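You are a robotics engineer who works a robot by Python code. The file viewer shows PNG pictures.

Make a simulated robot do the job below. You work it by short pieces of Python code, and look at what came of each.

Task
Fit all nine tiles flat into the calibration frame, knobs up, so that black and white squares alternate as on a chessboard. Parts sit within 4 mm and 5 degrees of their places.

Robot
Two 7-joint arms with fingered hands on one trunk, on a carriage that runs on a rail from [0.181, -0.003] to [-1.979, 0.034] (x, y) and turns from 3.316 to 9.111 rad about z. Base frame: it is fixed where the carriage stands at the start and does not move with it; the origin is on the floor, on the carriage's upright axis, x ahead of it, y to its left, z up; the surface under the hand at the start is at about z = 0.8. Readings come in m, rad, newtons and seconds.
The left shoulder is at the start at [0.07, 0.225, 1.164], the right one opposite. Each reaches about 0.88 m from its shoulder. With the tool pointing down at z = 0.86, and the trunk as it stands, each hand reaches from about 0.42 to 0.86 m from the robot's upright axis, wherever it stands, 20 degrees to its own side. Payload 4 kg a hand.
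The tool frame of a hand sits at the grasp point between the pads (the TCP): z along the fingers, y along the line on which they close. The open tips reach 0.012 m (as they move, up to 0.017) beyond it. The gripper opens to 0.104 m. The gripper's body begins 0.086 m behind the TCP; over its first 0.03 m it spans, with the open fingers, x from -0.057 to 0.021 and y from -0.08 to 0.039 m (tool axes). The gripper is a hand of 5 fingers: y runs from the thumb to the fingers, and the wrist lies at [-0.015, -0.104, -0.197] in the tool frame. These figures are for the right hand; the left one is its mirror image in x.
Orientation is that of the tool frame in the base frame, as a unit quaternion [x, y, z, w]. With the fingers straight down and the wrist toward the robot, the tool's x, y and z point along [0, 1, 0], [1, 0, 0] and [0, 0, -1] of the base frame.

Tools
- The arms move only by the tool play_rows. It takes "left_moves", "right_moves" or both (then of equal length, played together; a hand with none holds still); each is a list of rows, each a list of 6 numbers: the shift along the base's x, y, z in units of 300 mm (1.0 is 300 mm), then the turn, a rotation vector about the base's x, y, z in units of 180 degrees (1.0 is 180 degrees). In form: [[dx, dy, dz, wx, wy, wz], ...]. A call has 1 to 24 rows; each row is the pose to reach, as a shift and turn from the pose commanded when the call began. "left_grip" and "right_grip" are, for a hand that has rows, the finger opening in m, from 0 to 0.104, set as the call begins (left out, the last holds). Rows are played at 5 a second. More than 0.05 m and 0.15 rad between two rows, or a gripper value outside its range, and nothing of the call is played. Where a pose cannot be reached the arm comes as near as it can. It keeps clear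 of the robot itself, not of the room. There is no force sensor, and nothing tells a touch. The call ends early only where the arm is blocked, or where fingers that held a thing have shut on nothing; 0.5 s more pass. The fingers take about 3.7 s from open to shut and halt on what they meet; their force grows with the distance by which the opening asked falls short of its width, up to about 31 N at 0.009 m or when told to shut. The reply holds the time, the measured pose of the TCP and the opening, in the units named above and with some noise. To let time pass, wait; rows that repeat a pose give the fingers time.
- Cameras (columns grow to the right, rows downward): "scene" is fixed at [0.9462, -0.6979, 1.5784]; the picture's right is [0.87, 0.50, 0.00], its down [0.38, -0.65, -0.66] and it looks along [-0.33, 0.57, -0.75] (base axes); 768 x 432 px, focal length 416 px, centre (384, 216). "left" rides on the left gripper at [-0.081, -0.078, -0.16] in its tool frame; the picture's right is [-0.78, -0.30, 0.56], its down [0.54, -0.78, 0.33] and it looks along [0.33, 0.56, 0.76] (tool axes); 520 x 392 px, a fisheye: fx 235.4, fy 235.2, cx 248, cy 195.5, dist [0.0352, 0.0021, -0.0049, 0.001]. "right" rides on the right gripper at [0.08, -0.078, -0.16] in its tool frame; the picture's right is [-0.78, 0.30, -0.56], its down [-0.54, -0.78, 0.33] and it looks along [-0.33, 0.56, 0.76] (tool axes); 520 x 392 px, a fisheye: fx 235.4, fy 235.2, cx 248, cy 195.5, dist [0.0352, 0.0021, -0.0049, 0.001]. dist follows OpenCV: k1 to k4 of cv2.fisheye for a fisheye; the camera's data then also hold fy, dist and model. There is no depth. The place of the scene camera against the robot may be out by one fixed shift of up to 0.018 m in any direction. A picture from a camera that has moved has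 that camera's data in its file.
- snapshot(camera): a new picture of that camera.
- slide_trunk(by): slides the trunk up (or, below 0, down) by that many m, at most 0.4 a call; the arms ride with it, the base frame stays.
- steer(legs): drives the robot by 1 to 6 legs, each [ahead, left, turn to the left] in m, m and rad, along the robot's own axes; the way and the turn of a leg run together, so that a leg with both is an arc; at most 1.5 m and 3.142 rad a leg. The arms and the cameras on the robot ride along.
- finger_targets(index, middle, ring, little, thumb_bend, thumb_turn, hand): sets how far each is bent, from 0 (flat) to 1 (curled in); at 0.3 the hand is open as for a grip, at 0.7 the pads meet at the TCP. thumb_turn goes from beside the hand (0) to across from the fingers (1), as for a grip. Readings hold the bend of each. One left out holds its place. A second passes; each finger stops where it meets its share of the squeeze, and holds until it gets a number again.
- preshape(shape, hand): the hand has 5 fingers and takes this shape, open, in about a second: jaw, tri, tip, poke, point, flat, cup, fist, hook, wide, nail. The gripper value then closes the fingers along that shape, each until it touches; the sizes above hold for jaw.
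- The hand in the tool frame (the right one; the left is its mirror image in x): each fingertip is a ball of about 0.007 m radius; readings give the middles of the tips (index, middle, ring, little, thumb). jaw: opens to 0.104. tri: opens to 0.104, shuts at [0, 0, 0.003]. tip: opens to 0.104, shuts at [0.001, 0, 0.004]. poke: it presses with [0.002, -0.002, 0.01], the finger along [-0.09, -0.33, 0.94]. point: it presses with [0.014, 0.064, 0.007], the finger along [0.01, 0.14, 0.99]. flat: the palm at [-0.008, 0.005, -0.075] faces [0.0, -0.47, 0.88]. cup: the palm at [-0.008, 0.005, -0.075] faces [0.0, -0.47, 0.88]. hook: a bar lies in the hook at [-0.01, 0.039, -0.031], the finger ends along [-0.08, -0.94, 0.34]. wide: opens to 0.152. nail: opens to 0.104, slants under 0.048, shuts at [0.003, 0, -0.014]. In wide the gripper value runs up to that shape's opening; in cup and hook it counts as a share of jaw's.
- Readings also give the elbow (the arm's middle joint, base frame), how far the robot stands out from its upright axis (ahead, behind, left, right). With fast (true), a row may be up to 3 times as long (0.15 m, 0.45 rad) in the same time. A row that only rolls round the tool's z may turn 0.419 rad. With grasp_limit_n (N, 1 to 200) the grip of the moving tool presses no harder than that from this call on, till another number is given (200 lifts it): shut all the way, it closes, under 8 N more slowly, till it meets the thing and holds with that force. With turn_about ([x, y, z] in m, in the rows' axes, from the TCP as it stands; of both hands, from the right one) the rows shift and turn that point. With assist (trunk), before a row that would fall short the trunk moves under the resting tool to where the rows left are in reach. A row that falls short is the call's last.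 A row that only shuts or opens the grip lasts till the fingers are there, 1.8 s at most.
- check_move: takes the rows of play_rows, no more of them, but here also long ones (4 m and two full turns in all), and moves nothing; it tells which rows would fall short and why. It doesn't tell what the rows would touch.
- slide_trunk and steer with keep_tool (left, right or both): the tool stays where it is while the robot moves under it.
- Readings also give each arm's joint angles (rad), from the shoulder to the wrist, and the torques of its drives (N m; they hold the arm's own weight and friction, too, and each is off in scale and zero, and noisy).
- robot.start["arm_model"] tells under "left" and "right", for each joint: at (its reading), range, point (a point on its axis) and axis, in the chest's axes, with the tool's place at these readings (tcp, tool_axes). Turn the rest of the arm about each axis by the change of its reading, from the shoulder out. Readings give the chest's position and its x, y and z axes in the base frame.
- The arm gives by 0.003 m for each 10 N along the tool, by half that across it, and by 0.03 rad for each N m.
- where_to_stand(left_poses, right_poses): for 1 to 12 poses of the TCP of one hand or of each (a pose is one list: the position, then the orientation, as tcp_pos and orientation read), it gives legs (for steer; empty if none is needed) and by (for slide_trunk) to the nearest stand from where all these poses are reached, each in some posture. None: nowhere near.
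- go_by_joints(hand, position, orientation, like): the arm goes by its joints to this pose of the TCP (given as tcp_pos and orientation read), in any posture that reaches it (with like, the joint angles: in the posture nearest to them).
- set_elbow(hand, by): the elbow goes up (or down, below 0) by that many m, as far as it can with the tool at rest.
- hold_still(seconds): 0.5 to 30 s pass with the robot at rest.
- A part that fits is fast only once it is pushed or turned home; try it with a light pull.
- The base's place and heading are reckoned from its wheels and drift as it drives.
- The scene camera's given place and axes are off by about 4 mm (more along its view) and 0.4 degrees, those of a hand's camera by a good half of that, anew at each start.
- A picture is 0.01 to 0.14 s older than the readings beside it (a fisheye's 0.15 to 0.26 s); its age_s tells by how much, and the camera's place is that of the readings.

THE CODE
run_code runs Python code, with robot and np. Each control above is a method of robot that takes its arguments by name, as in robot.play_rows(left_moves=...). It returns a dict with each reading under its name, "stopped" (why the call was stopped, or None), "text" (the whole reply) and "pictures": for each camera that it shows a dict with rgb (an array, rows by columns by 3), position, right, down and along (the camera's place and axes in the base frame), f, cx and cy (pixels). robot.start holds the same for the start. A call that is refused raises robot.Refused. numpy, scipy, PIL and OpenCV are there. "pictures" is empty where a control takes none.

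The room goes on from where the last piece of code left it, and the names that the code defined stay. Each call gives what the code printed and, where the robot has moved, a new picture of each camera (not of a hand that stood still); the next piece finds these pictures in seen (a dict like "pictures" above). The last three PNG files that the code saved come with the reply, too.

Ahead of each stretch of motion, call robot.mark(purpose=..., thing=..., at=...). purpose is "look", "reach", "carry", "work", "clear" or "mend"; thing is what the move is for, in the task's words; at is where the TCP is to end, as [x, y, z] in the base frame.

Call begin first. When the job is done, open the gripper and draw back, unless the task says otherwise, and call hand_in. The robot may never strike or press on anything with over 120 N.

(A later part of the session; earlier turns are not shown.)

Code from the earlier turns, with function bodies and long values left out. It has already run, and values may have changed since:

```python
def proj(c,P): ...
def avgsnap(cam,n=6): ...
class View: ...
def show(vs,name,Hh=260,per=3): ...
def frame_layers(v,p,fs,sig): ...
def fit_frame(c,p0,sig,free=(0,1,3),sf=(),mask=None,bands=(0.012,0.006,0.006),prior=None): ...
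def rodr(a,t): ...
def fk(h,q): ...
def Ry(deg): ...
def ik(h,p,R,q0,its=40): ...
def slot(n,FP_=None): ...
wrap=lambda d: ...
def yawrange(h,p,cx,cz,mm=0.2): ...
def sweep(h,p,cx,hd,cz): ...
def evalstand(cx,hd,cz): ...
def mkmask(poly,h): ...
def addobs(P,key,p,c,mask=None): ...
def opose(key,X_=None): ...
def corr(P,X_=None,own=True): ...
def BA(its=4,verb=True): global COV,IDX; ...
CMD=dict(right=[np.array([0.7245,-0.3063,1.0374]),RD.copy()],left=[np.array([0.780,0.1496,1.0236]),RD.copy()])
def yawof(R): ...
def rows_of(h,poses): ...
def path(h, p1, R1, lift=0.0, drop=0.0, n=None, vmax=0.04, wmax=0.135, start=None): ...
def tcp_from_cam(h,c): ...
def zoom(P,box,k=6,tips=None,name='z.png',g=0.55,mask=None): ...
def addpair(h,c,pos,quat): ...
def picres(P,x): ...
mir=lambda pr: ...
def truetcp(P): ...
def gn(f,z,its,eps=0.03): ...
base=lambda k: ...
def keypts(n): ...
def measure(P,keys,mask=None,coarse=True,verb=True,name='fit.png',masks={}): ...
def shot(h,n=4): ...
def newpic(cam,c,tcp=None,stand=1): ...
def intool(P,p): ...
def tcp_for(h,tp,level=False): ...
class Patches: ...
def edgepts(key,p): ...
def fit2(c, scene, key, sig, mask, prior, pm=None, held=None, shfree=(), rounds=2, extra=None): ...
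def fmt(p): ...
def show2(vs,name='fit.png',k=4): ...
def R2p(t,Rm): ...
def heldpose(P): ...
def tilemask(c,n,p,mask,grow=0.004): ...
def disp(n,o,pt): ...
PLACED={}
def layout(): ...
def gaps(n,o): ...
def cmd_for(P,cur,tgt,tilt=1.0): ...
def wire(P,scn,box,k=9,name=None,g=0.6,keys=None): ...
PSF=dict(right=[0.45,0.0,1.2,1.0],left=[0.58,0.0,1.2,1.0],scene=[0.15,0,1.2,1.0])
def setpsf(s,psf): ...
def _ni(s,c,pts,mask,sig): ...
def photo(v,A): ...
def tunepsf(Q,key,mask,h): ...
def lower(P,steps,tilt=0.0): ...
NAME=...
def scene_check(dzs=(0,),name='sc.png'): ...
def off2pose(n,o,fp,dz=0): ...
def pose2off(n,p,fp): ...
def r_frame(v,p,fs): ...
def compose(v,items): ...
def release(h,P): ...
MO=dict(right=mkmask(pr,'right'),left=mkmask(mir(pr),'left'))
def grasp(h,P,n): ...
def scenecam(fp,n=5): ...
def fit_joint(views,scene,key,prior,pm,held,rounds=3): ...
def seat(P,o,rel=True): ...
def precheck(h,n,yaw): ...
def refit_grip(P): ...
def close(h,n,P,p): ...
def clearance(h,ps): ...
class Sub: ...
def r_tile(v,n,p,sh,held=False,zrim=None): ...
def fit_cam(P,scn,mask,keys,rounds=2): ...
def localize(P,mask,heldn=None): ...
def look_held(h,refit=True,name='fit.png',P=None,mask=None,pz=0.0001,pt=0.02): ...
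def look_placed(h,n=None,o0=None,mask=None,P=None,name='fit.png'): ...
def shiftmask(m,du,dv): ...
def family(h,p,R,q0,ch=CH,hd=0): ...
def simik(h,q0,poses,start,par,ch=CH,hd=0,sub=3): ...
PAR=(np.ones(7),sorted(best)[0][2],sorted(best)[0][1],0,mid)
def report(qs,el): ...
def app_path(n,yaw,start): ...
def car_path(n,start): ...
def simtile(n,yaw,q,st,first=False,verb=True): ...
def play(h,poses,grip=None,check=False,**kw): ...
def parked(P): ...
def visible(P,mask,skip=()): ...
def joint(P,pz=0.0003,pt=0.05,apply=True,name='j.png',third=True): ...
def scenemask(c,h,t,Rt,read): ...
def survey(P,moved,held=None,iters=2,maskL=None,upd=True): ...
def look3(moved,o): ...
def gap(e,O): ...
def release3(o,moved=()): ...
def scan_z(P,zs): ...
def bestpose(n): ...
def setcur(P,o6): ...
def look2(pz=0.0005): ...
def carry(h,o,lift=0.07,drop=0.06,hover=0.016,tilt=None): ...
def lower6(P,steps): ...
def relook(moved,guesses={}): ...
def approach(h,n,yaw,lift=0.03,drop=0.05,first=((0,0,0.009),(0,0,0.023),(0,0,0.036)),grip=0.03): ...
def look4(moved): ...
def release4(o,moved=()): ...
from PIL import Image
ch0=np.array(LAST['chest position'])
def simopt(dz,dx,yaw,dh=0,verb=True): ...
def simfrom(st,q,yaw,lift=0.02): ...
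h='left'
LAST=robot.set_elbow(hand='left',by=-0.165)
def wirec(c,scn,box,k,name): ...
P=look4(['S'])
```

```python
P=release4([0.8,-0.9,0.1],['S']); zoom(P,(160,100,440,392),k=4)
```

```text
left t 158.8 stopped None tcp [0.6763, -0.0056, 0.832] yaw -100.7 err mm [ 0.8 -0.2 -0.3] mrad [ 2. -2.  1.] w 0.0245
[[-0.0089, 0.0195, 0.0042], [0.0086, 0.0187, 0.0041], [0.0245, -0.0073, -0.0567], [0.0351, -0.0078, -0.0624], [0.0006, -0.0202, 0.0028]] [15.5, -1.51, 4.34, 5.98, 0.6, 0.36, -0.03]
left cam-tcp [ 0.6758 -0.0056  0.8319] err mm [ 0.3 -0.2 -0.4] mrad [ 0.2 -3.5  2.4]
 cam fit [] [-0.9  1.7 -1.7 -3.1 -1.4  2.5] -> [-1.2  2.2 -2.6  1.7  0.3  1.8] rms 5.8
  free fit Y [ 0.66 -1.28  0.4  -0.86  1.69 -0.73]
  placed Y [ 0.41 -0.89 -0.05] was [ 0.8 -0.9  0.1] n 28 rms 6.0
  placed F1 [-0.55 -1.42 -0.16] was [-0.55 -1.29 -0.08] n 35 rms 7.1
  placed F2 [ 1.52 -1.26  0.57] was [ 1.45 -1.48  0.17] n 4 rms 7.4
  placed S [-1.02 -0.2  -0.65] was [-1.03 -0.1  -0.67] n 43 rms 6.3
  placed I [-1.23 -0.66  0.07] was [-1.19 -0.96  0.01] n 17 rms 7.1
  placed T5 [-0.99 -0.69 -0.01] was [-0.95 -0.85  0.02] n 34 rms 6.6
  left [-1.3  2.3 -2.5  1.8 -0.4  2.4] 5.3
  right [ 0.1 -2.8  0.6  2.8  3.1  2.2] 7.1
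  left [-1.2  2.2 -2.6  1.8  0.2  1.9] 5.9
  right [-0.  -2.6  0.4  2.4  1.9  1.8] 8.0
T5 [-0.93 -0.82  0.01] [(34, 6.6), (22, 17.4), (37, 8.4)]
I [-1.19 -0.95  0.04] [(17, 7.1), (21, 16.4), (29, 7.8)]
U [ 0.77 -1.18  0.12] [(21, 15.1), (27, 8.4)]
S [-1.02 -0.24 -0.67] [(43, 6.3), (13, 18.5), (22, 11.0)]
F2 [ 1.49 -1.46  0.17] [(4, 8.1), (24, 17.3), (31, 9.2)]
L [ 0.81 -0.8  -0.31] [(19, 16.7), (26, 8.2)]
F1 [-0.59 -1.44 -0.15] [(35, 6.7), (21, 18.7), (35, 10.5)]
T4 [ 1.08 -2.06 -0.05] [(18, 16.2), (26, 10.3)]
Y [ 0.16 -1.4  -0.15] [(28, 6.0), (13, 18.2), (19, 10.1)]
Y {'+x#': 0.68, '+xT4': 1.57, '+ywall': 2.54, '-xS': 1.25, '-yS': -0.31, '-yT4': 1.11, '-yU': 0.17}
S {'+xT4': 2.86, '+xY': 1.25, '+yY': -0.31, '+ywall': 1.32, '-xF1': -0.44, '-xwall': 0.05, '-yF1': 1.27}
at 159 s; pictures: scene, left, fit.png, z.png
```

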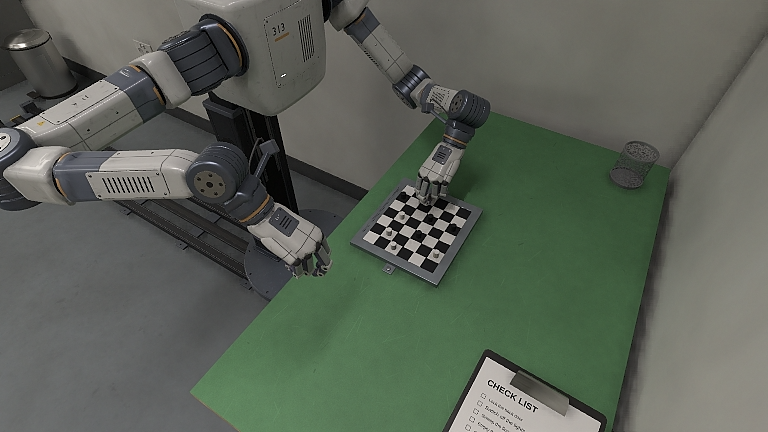

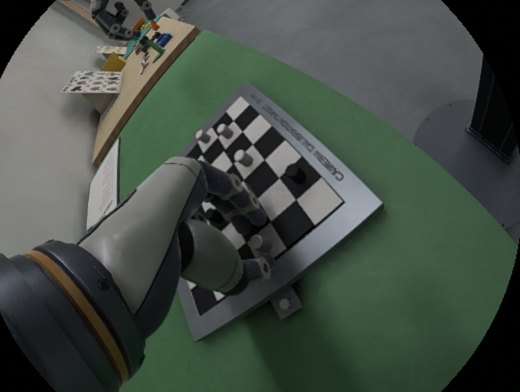

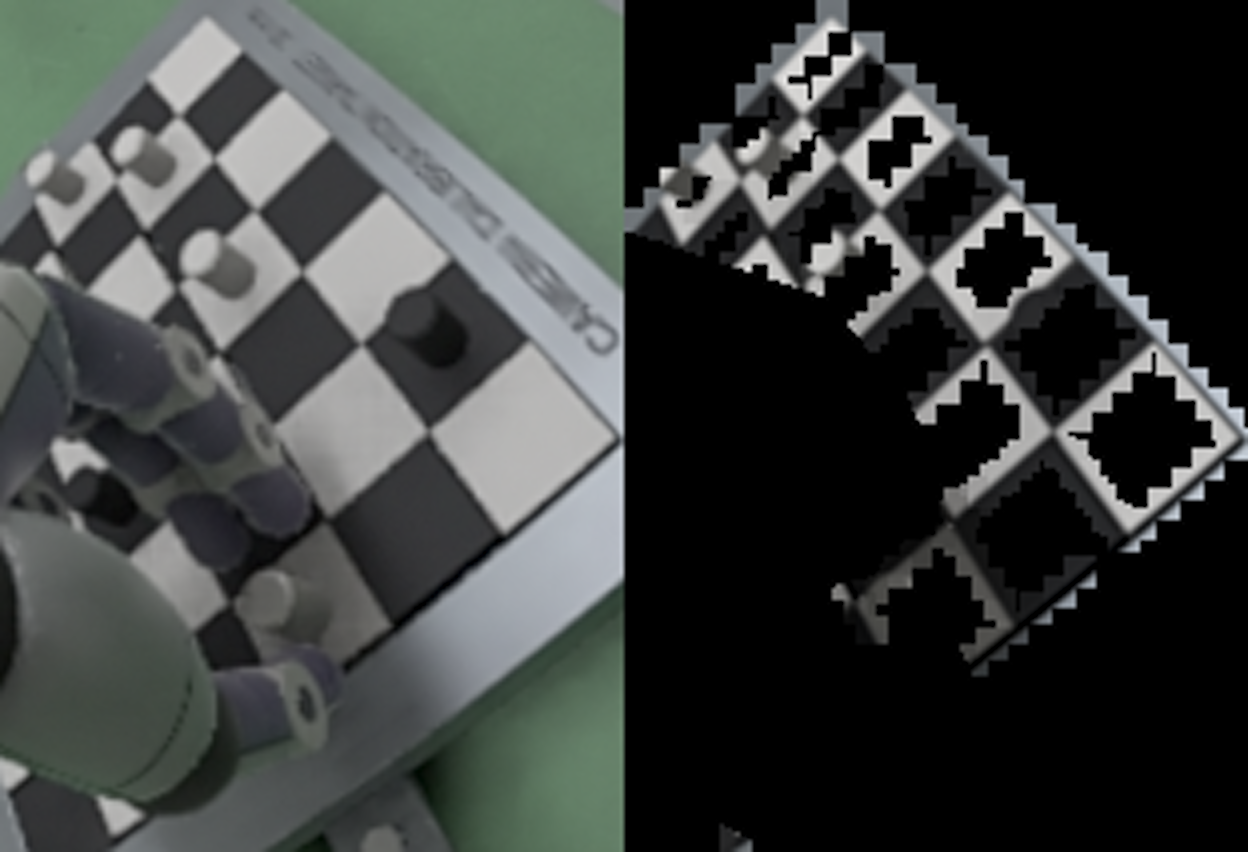

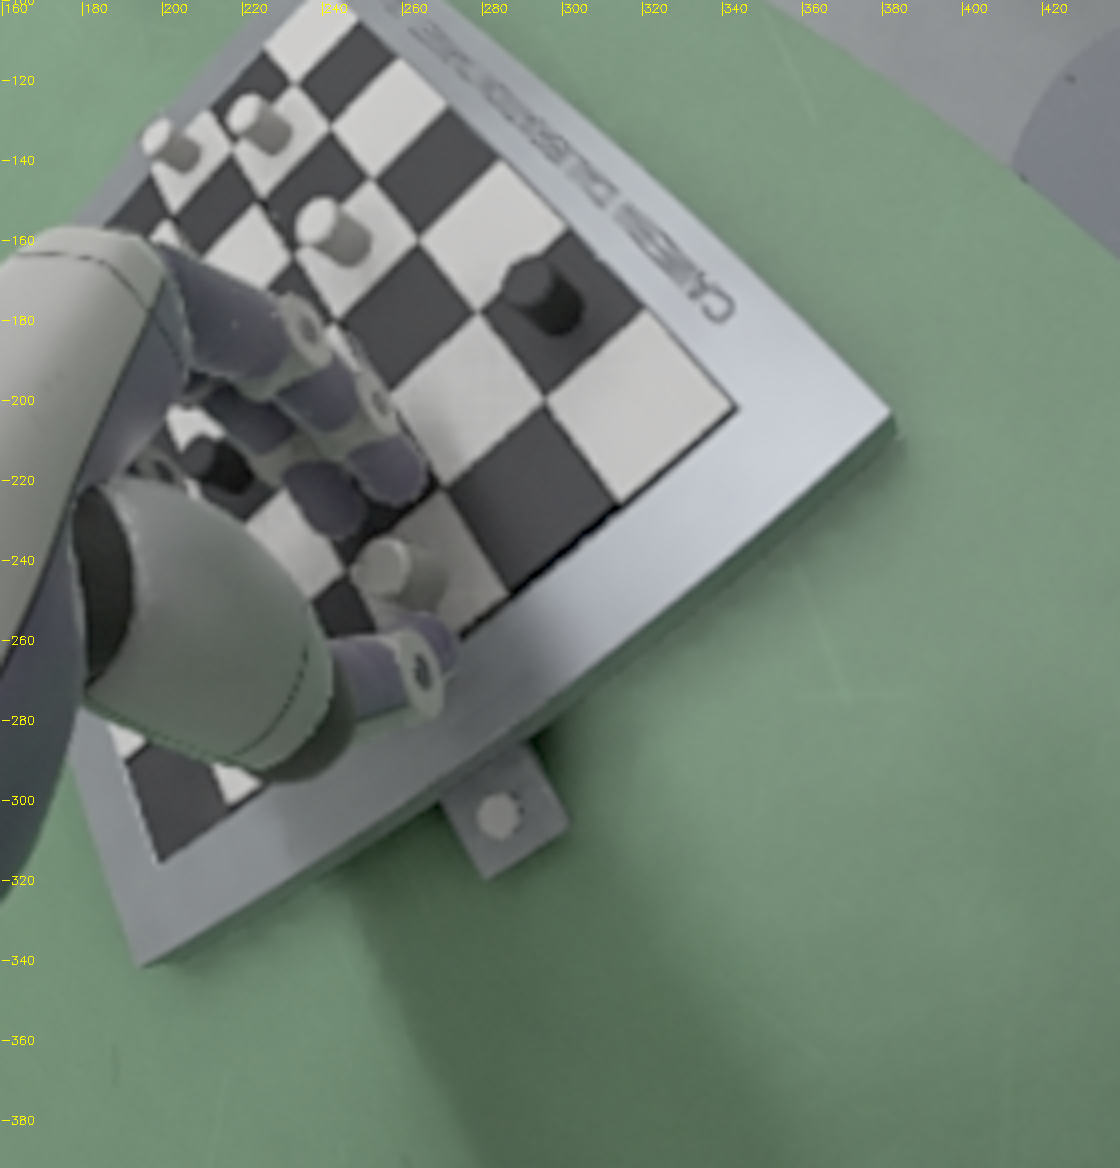

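```python
q1=np.array(LAST['left_joint angles']); c=corr(P); t,Rt=truetcp(P); fp=opose('frame')
pts=np.array([[fp[0]+a,fp[1]+b,0.812] for a in np.linspace(-.09,.09,7) for b in np.linspace(-.105,.105,8)])
up=[(CMD[h][0]+[0,0,z],CMD[h][1]) for z in(0.008,0.02,0.035)]
for p,yw in[((0.68,0.07,0.94),-70),((0.72,0.07,0.94),-65),((0.72,0.07,0.94),-50),((0.70,0.08,0.94),-45),((0.70,0.10,0.95),-50),((0.68,0.08,0.94),-40),((0.74,0.09,0.94),-60)]:
    ps=up+path(h,p,Ry(yw),lift=0.05,start=up[-1],vmax=0.035,wmax=0.145); qs,el=simik(h,q1,ps,tuple(CMD[h]),PAR,ch=ch0)
    w=t+((pts-p)@Ry(yw))@Rt.T; uv=proj(c,w).round().astype(int); ok=(uv[:,0]>=0)&(uv[:,0]<520)&(uv[:,1]>=0)&(uv[:,1]<392); vis=MO[h][uv[ok,1],uv[ok,0]].sum()/len(pts)
    print(p,yw,len(ps),report(qs,el)[0],'vis %.2f'%vis)
```

```text
(0.68, 0.07, 0.94) -70 10 wall 0.131 table 0.049 margin 0.29 j6 end el [0.47 0.33 0.93] vis 0.89
(0.72, 0.07, 0.94) -65 10 wall 0.141 table 0.049 margin 0.33 j6 end el [0.49 0.32 0.94] vis 1.00
(0.72, 0.07, 0.94) -50 12 wall 0.146 table 0.049 margin 0.33 j6 end el [0.48 0.32 0.93] vis 1.00
(0.7, 0.08, 0.94) -45 13 wall 0.139 table 0.049 margin 0.29 j6 end el [0.46 0.32 0.92] vis 1.00
(0.7, 0.1, 0.95) -50 12 wall 0.123 table 0.049 margin 0.29 j6 end el [0.46 0.34 0.93] vis 1.00
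(0.68, 0.08, 0.94) -40 13 wall 0.140 table 0.049 margin 0.25 j6 end el [0.45 0.32 0.91] vis 1.00
(0.74, 0.09, 0.94) -60 11 wall 0.134 table 0.049 margin 0.35 j6 end el [0.49 0.33 0.94] vis 1.00
at 159 s; pictures: none, as the robot has not moved
```

```python
p=(0.71,0.09,0.95); ps=up+path(h,p,Ry(-62),lift=0.05,start=up[-1],vmax=0.035,wmax=0.145)
print(robot.check_move(left_moves=rows_of(h,ps))['text'].split('\n')[0])
robot.mark(purpose="clear",thing=NAME['Y'],at=list(p)); r=play(h,ps,grip=0.045); print(r['left_elbow'])
P=shot('left'); c,scn=localize(P,MO['left']); survey(P,[])
uv=proj(corr(P),np.array([[fp[0]+a,fp[1]+b,0.812] for a in(-.12,.12) for b in(-.135,.135)])); lo=np.maximum(uv.min(0).astype(int),0); hi=np.minimum(uv.max(0).astype(int),[520,392]); zoom(P,(lo[0],lo[1],hi[0],hi[1]),k=6,g=0.7)
Image.fromarray(np.clip(np.asarray(avgsnap('scene',4)['rgb'])[165:300,335:500]*1.2,0,255).astype(np.uint8)).resize((1155,945),Image.BICUBIC).save('s.png')
```

```text
every row is in reach
wall 0.127 table 0.050 margin 0.31 j6 end el [0.48 0.34 0.94]
left t 161.4 stopped None tcp [0.7102, 0.0902, 0.95] yaw -61.9 err mm [0.2 0.2 0. ] mrad [-1. -2.  2.] w 0.0435
[0.4772, 0.3359, 0.9419]
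left cam-tcp [0.7099 0.0899 0.9492] err mm [-0.1 -0.1 -0.8] mrad [ 0.9 -0.1  3.9]
 cam fit [] [-0.9 -1.6 -0.6  1.1 -0.1 -4.7] -> [-0.8 -1.4 -2.  -4.1 -1.2 -6.6] rms 6.5
  left [-0.8 -1.4 -2.  -4.1 -1.2 -6.6] 6.5
  right [-0.1 -2.2  0.3  1.9  1.   1.2] 8.1
  left [-0.8 -1.4 -2.  -4.1 -1.2 -6.6] 6.5
  right [-0.1 -2.2  0.3  2.   1.1  1.3] 8.1
T5 [-0.97 -0.83 -0.02] [(37, 7.8), (22, 17.5), (37, 8.7)]
I [-1.21 -0.99  0.06] [(27, 7.7), (21, 16.5), (29, 7.7)]
U [ 0.79 -1.2   0.04] [(42, 6.3), (21, 15.1), (27, 8.6)]
S [-0.87 -0.35 -0.72] [(42, 7.1), (14, 17.6), (22, 10.8)]
F2 [ 1.48 -1.5   0.11] [(38, 6.7), (24, 17.4), (31, 9.3)]
L [ 0.81 -0.78 -0.3 ] [(27, 6.2), (19, 16.7), (26, 8.5)]
F1 [-0.54 -1.42 -0.09] [(44, 7.9), (21, 18.7), (35, 10.2)]
T4 [ 1.09 -1.96 -0.13] [(36, 5.8), (18, 17.5), (26, 10.0)]
Y [-0.04 -1.35  0.11] [(49, 6.8), (19, 18.5), (30, 10.3)]
at 161 s; pictures: scene, left, z.png, s.png
```

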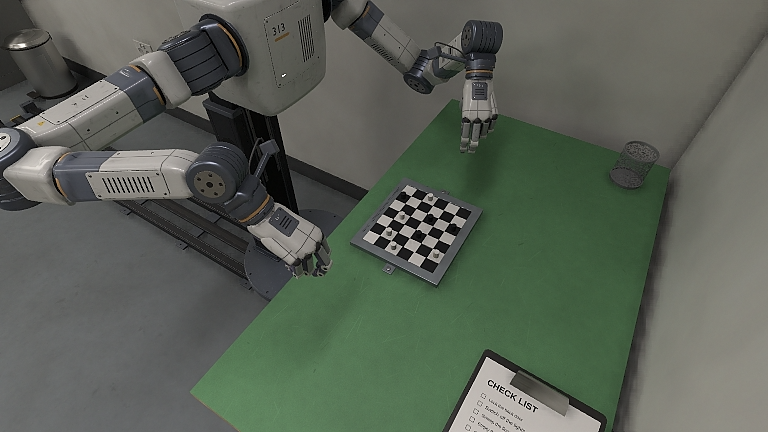

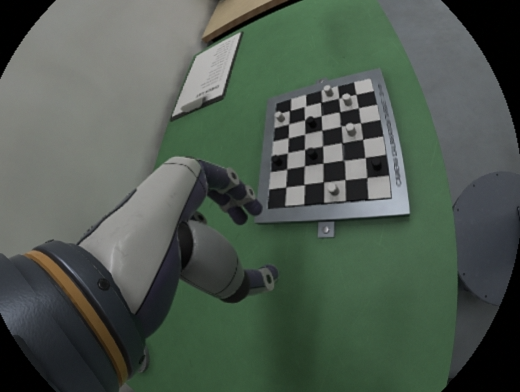

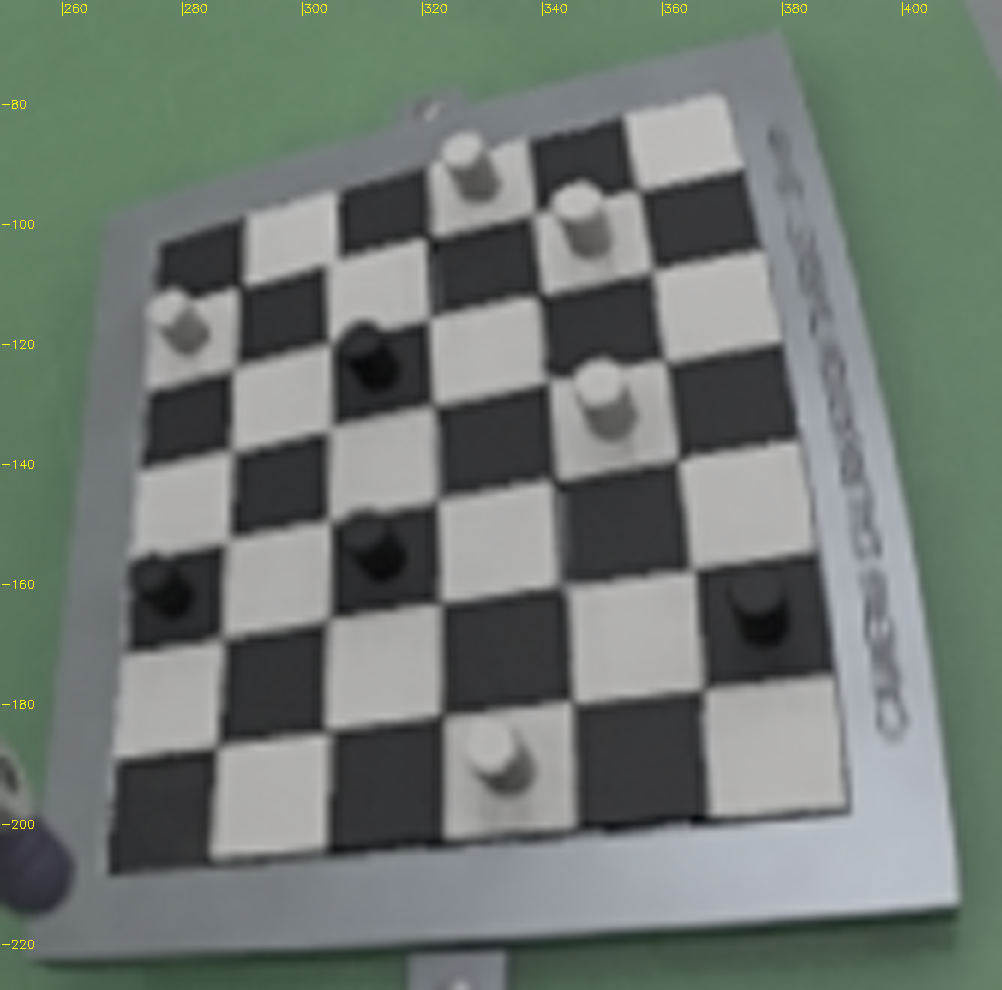

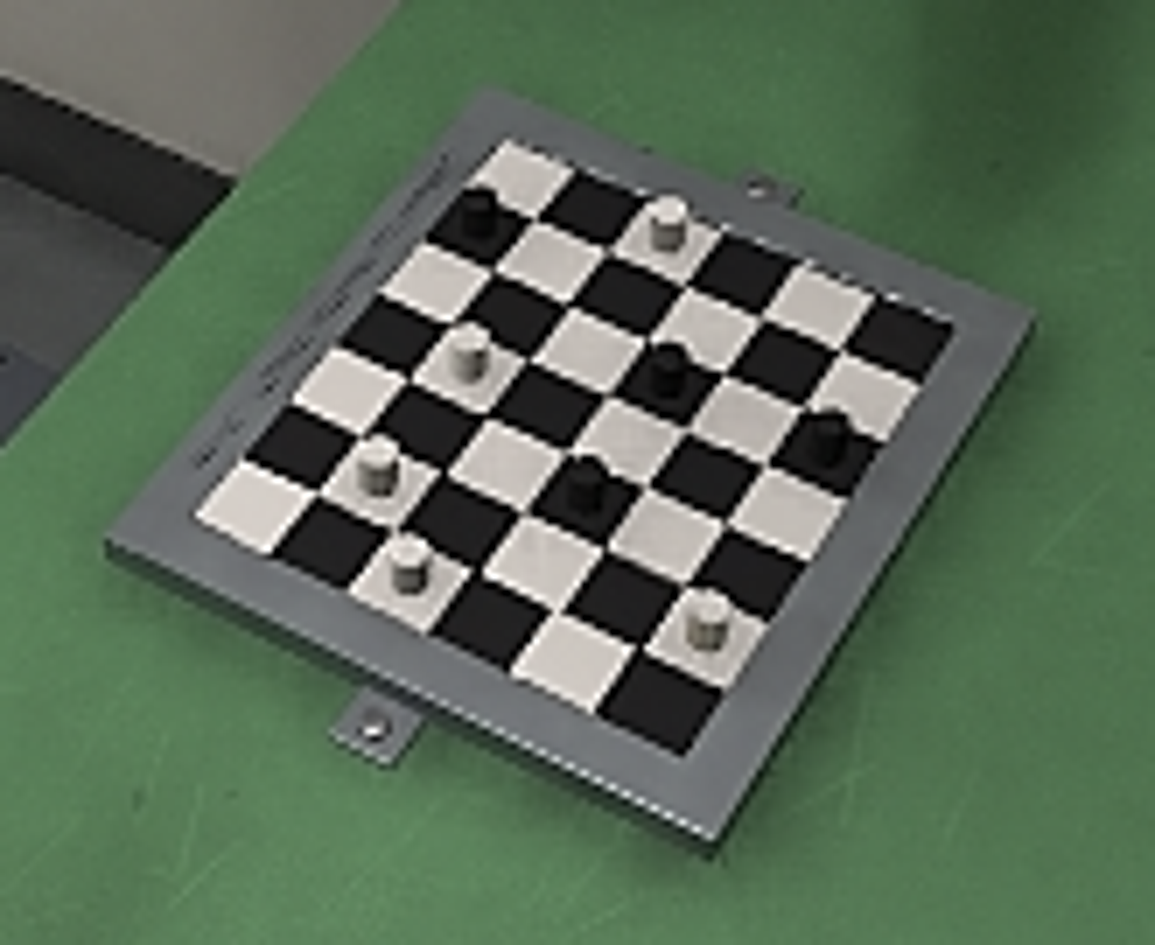

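```python
fp=opose('frame'); tt=truetcp(P); c=avgsnap('right',4); Q=newpic('right',c,tcp_from_cam('right',c)[0]); mq=MO['right']&scenemask(corr(Q),'left',*tt,P['read']); cq,_=localize(Q,mq); cs=scenecam(fp)
views=[(corr(P),PSF['left'],MO['left'],40),(cs,PSF['scene'],scenemask(cs,'left',*tt,P['read']),60),(cq,PSF['right'],mq,40)]
for k in PLACED:
    s2=dict(P['scn']); fit_joint(views,s2,k,[.003,.003,.003,.05,.05,.05],s2[k].copy(),None,rounds=3); o=pose2off(k,s2[k],fp); print(k,'[dx dy yaw dz tx ty]',o.round(2),'dist %.1f mm'%np.linalg.norm(o[[0,1,3]]))
Image.fromarray(np.vstack([robot.start['pictures']['scene']['rgb'],seen['scene']['rgb']]).astype(np.uint8)).save('cmp.png')
```

```text
cam fit [] [-0.8 -1.9 -0.   1.2 -0.9 -0.7] -> [-0.1 -2.1  0.1  2.3  1.   1.3] rms 7.9
T5 [dx dy yaw dz tx ty] [-0.97 -0.81 -0.06  0.04 -0.07 -0.15] dist 1.3 mm
I [dx dy yaw dz tx ty] [-1.2  -0.93  0.04 -0.09  0.66 -0.12] dist 1.5 mm
U [dx dy yaw dz tx ty] [ 0.85 -1.11  0.12 -0.06  0.24  0.04] dist 1.4 mm
S [dx dy yaw dz tx ty] [-0.83 -0.32 -0.71 -0.07  0.01 -0.05] dist 0.9 mm
F2 [dx dy yaw dz tx ty] [ 1.51 -1.45  0.1  -0.    0.09 -0.43] dist 2.1 mm
L [dx dy yaw dz tx ty] [ 0.88 -0.69 -0.32 -0.13 -0.04  0.09] dist 1.1 mm
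F1 [dx dy yaw dz tx ty] [-0.55 -1.39 -0.1   0.11  0.22 -0.39] dist 1.5 mm
T4 [dx dy yaw dz tx ty] [ 1.19 -1.85 -0.05 -0.16  0.3  -0.16] dist 2.2 mm
Y [dx dy yaw dz tx ty] [ 0.01 -1.27  0.14 -0.07  0.61 -0.14] dist 1.3 mm
at 161 s; pictures: cmp.png
```

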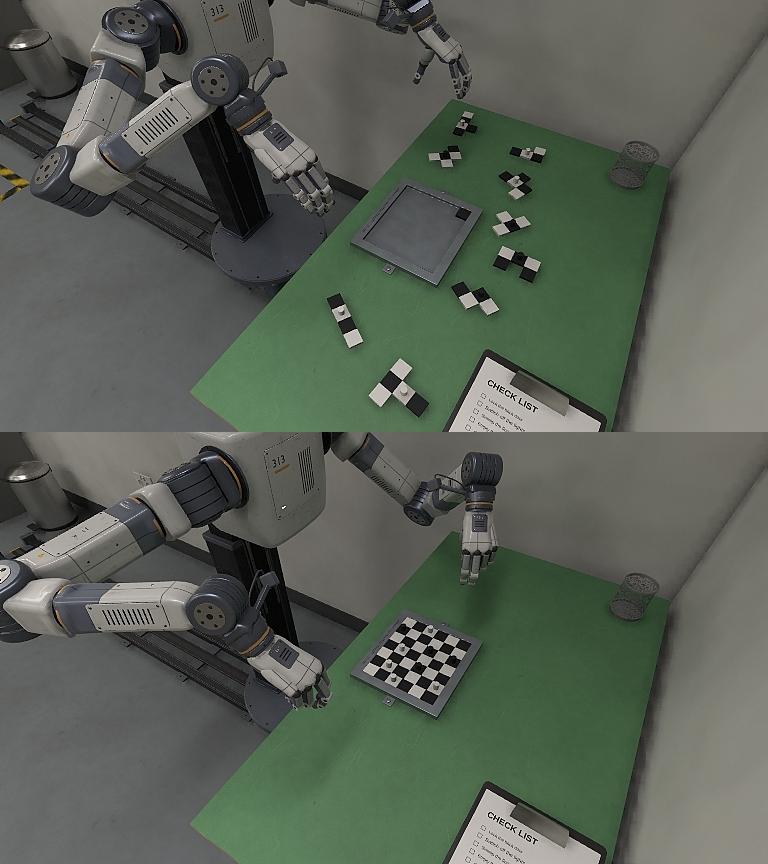

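Request:
hand_in()

```text
Handed in.
```

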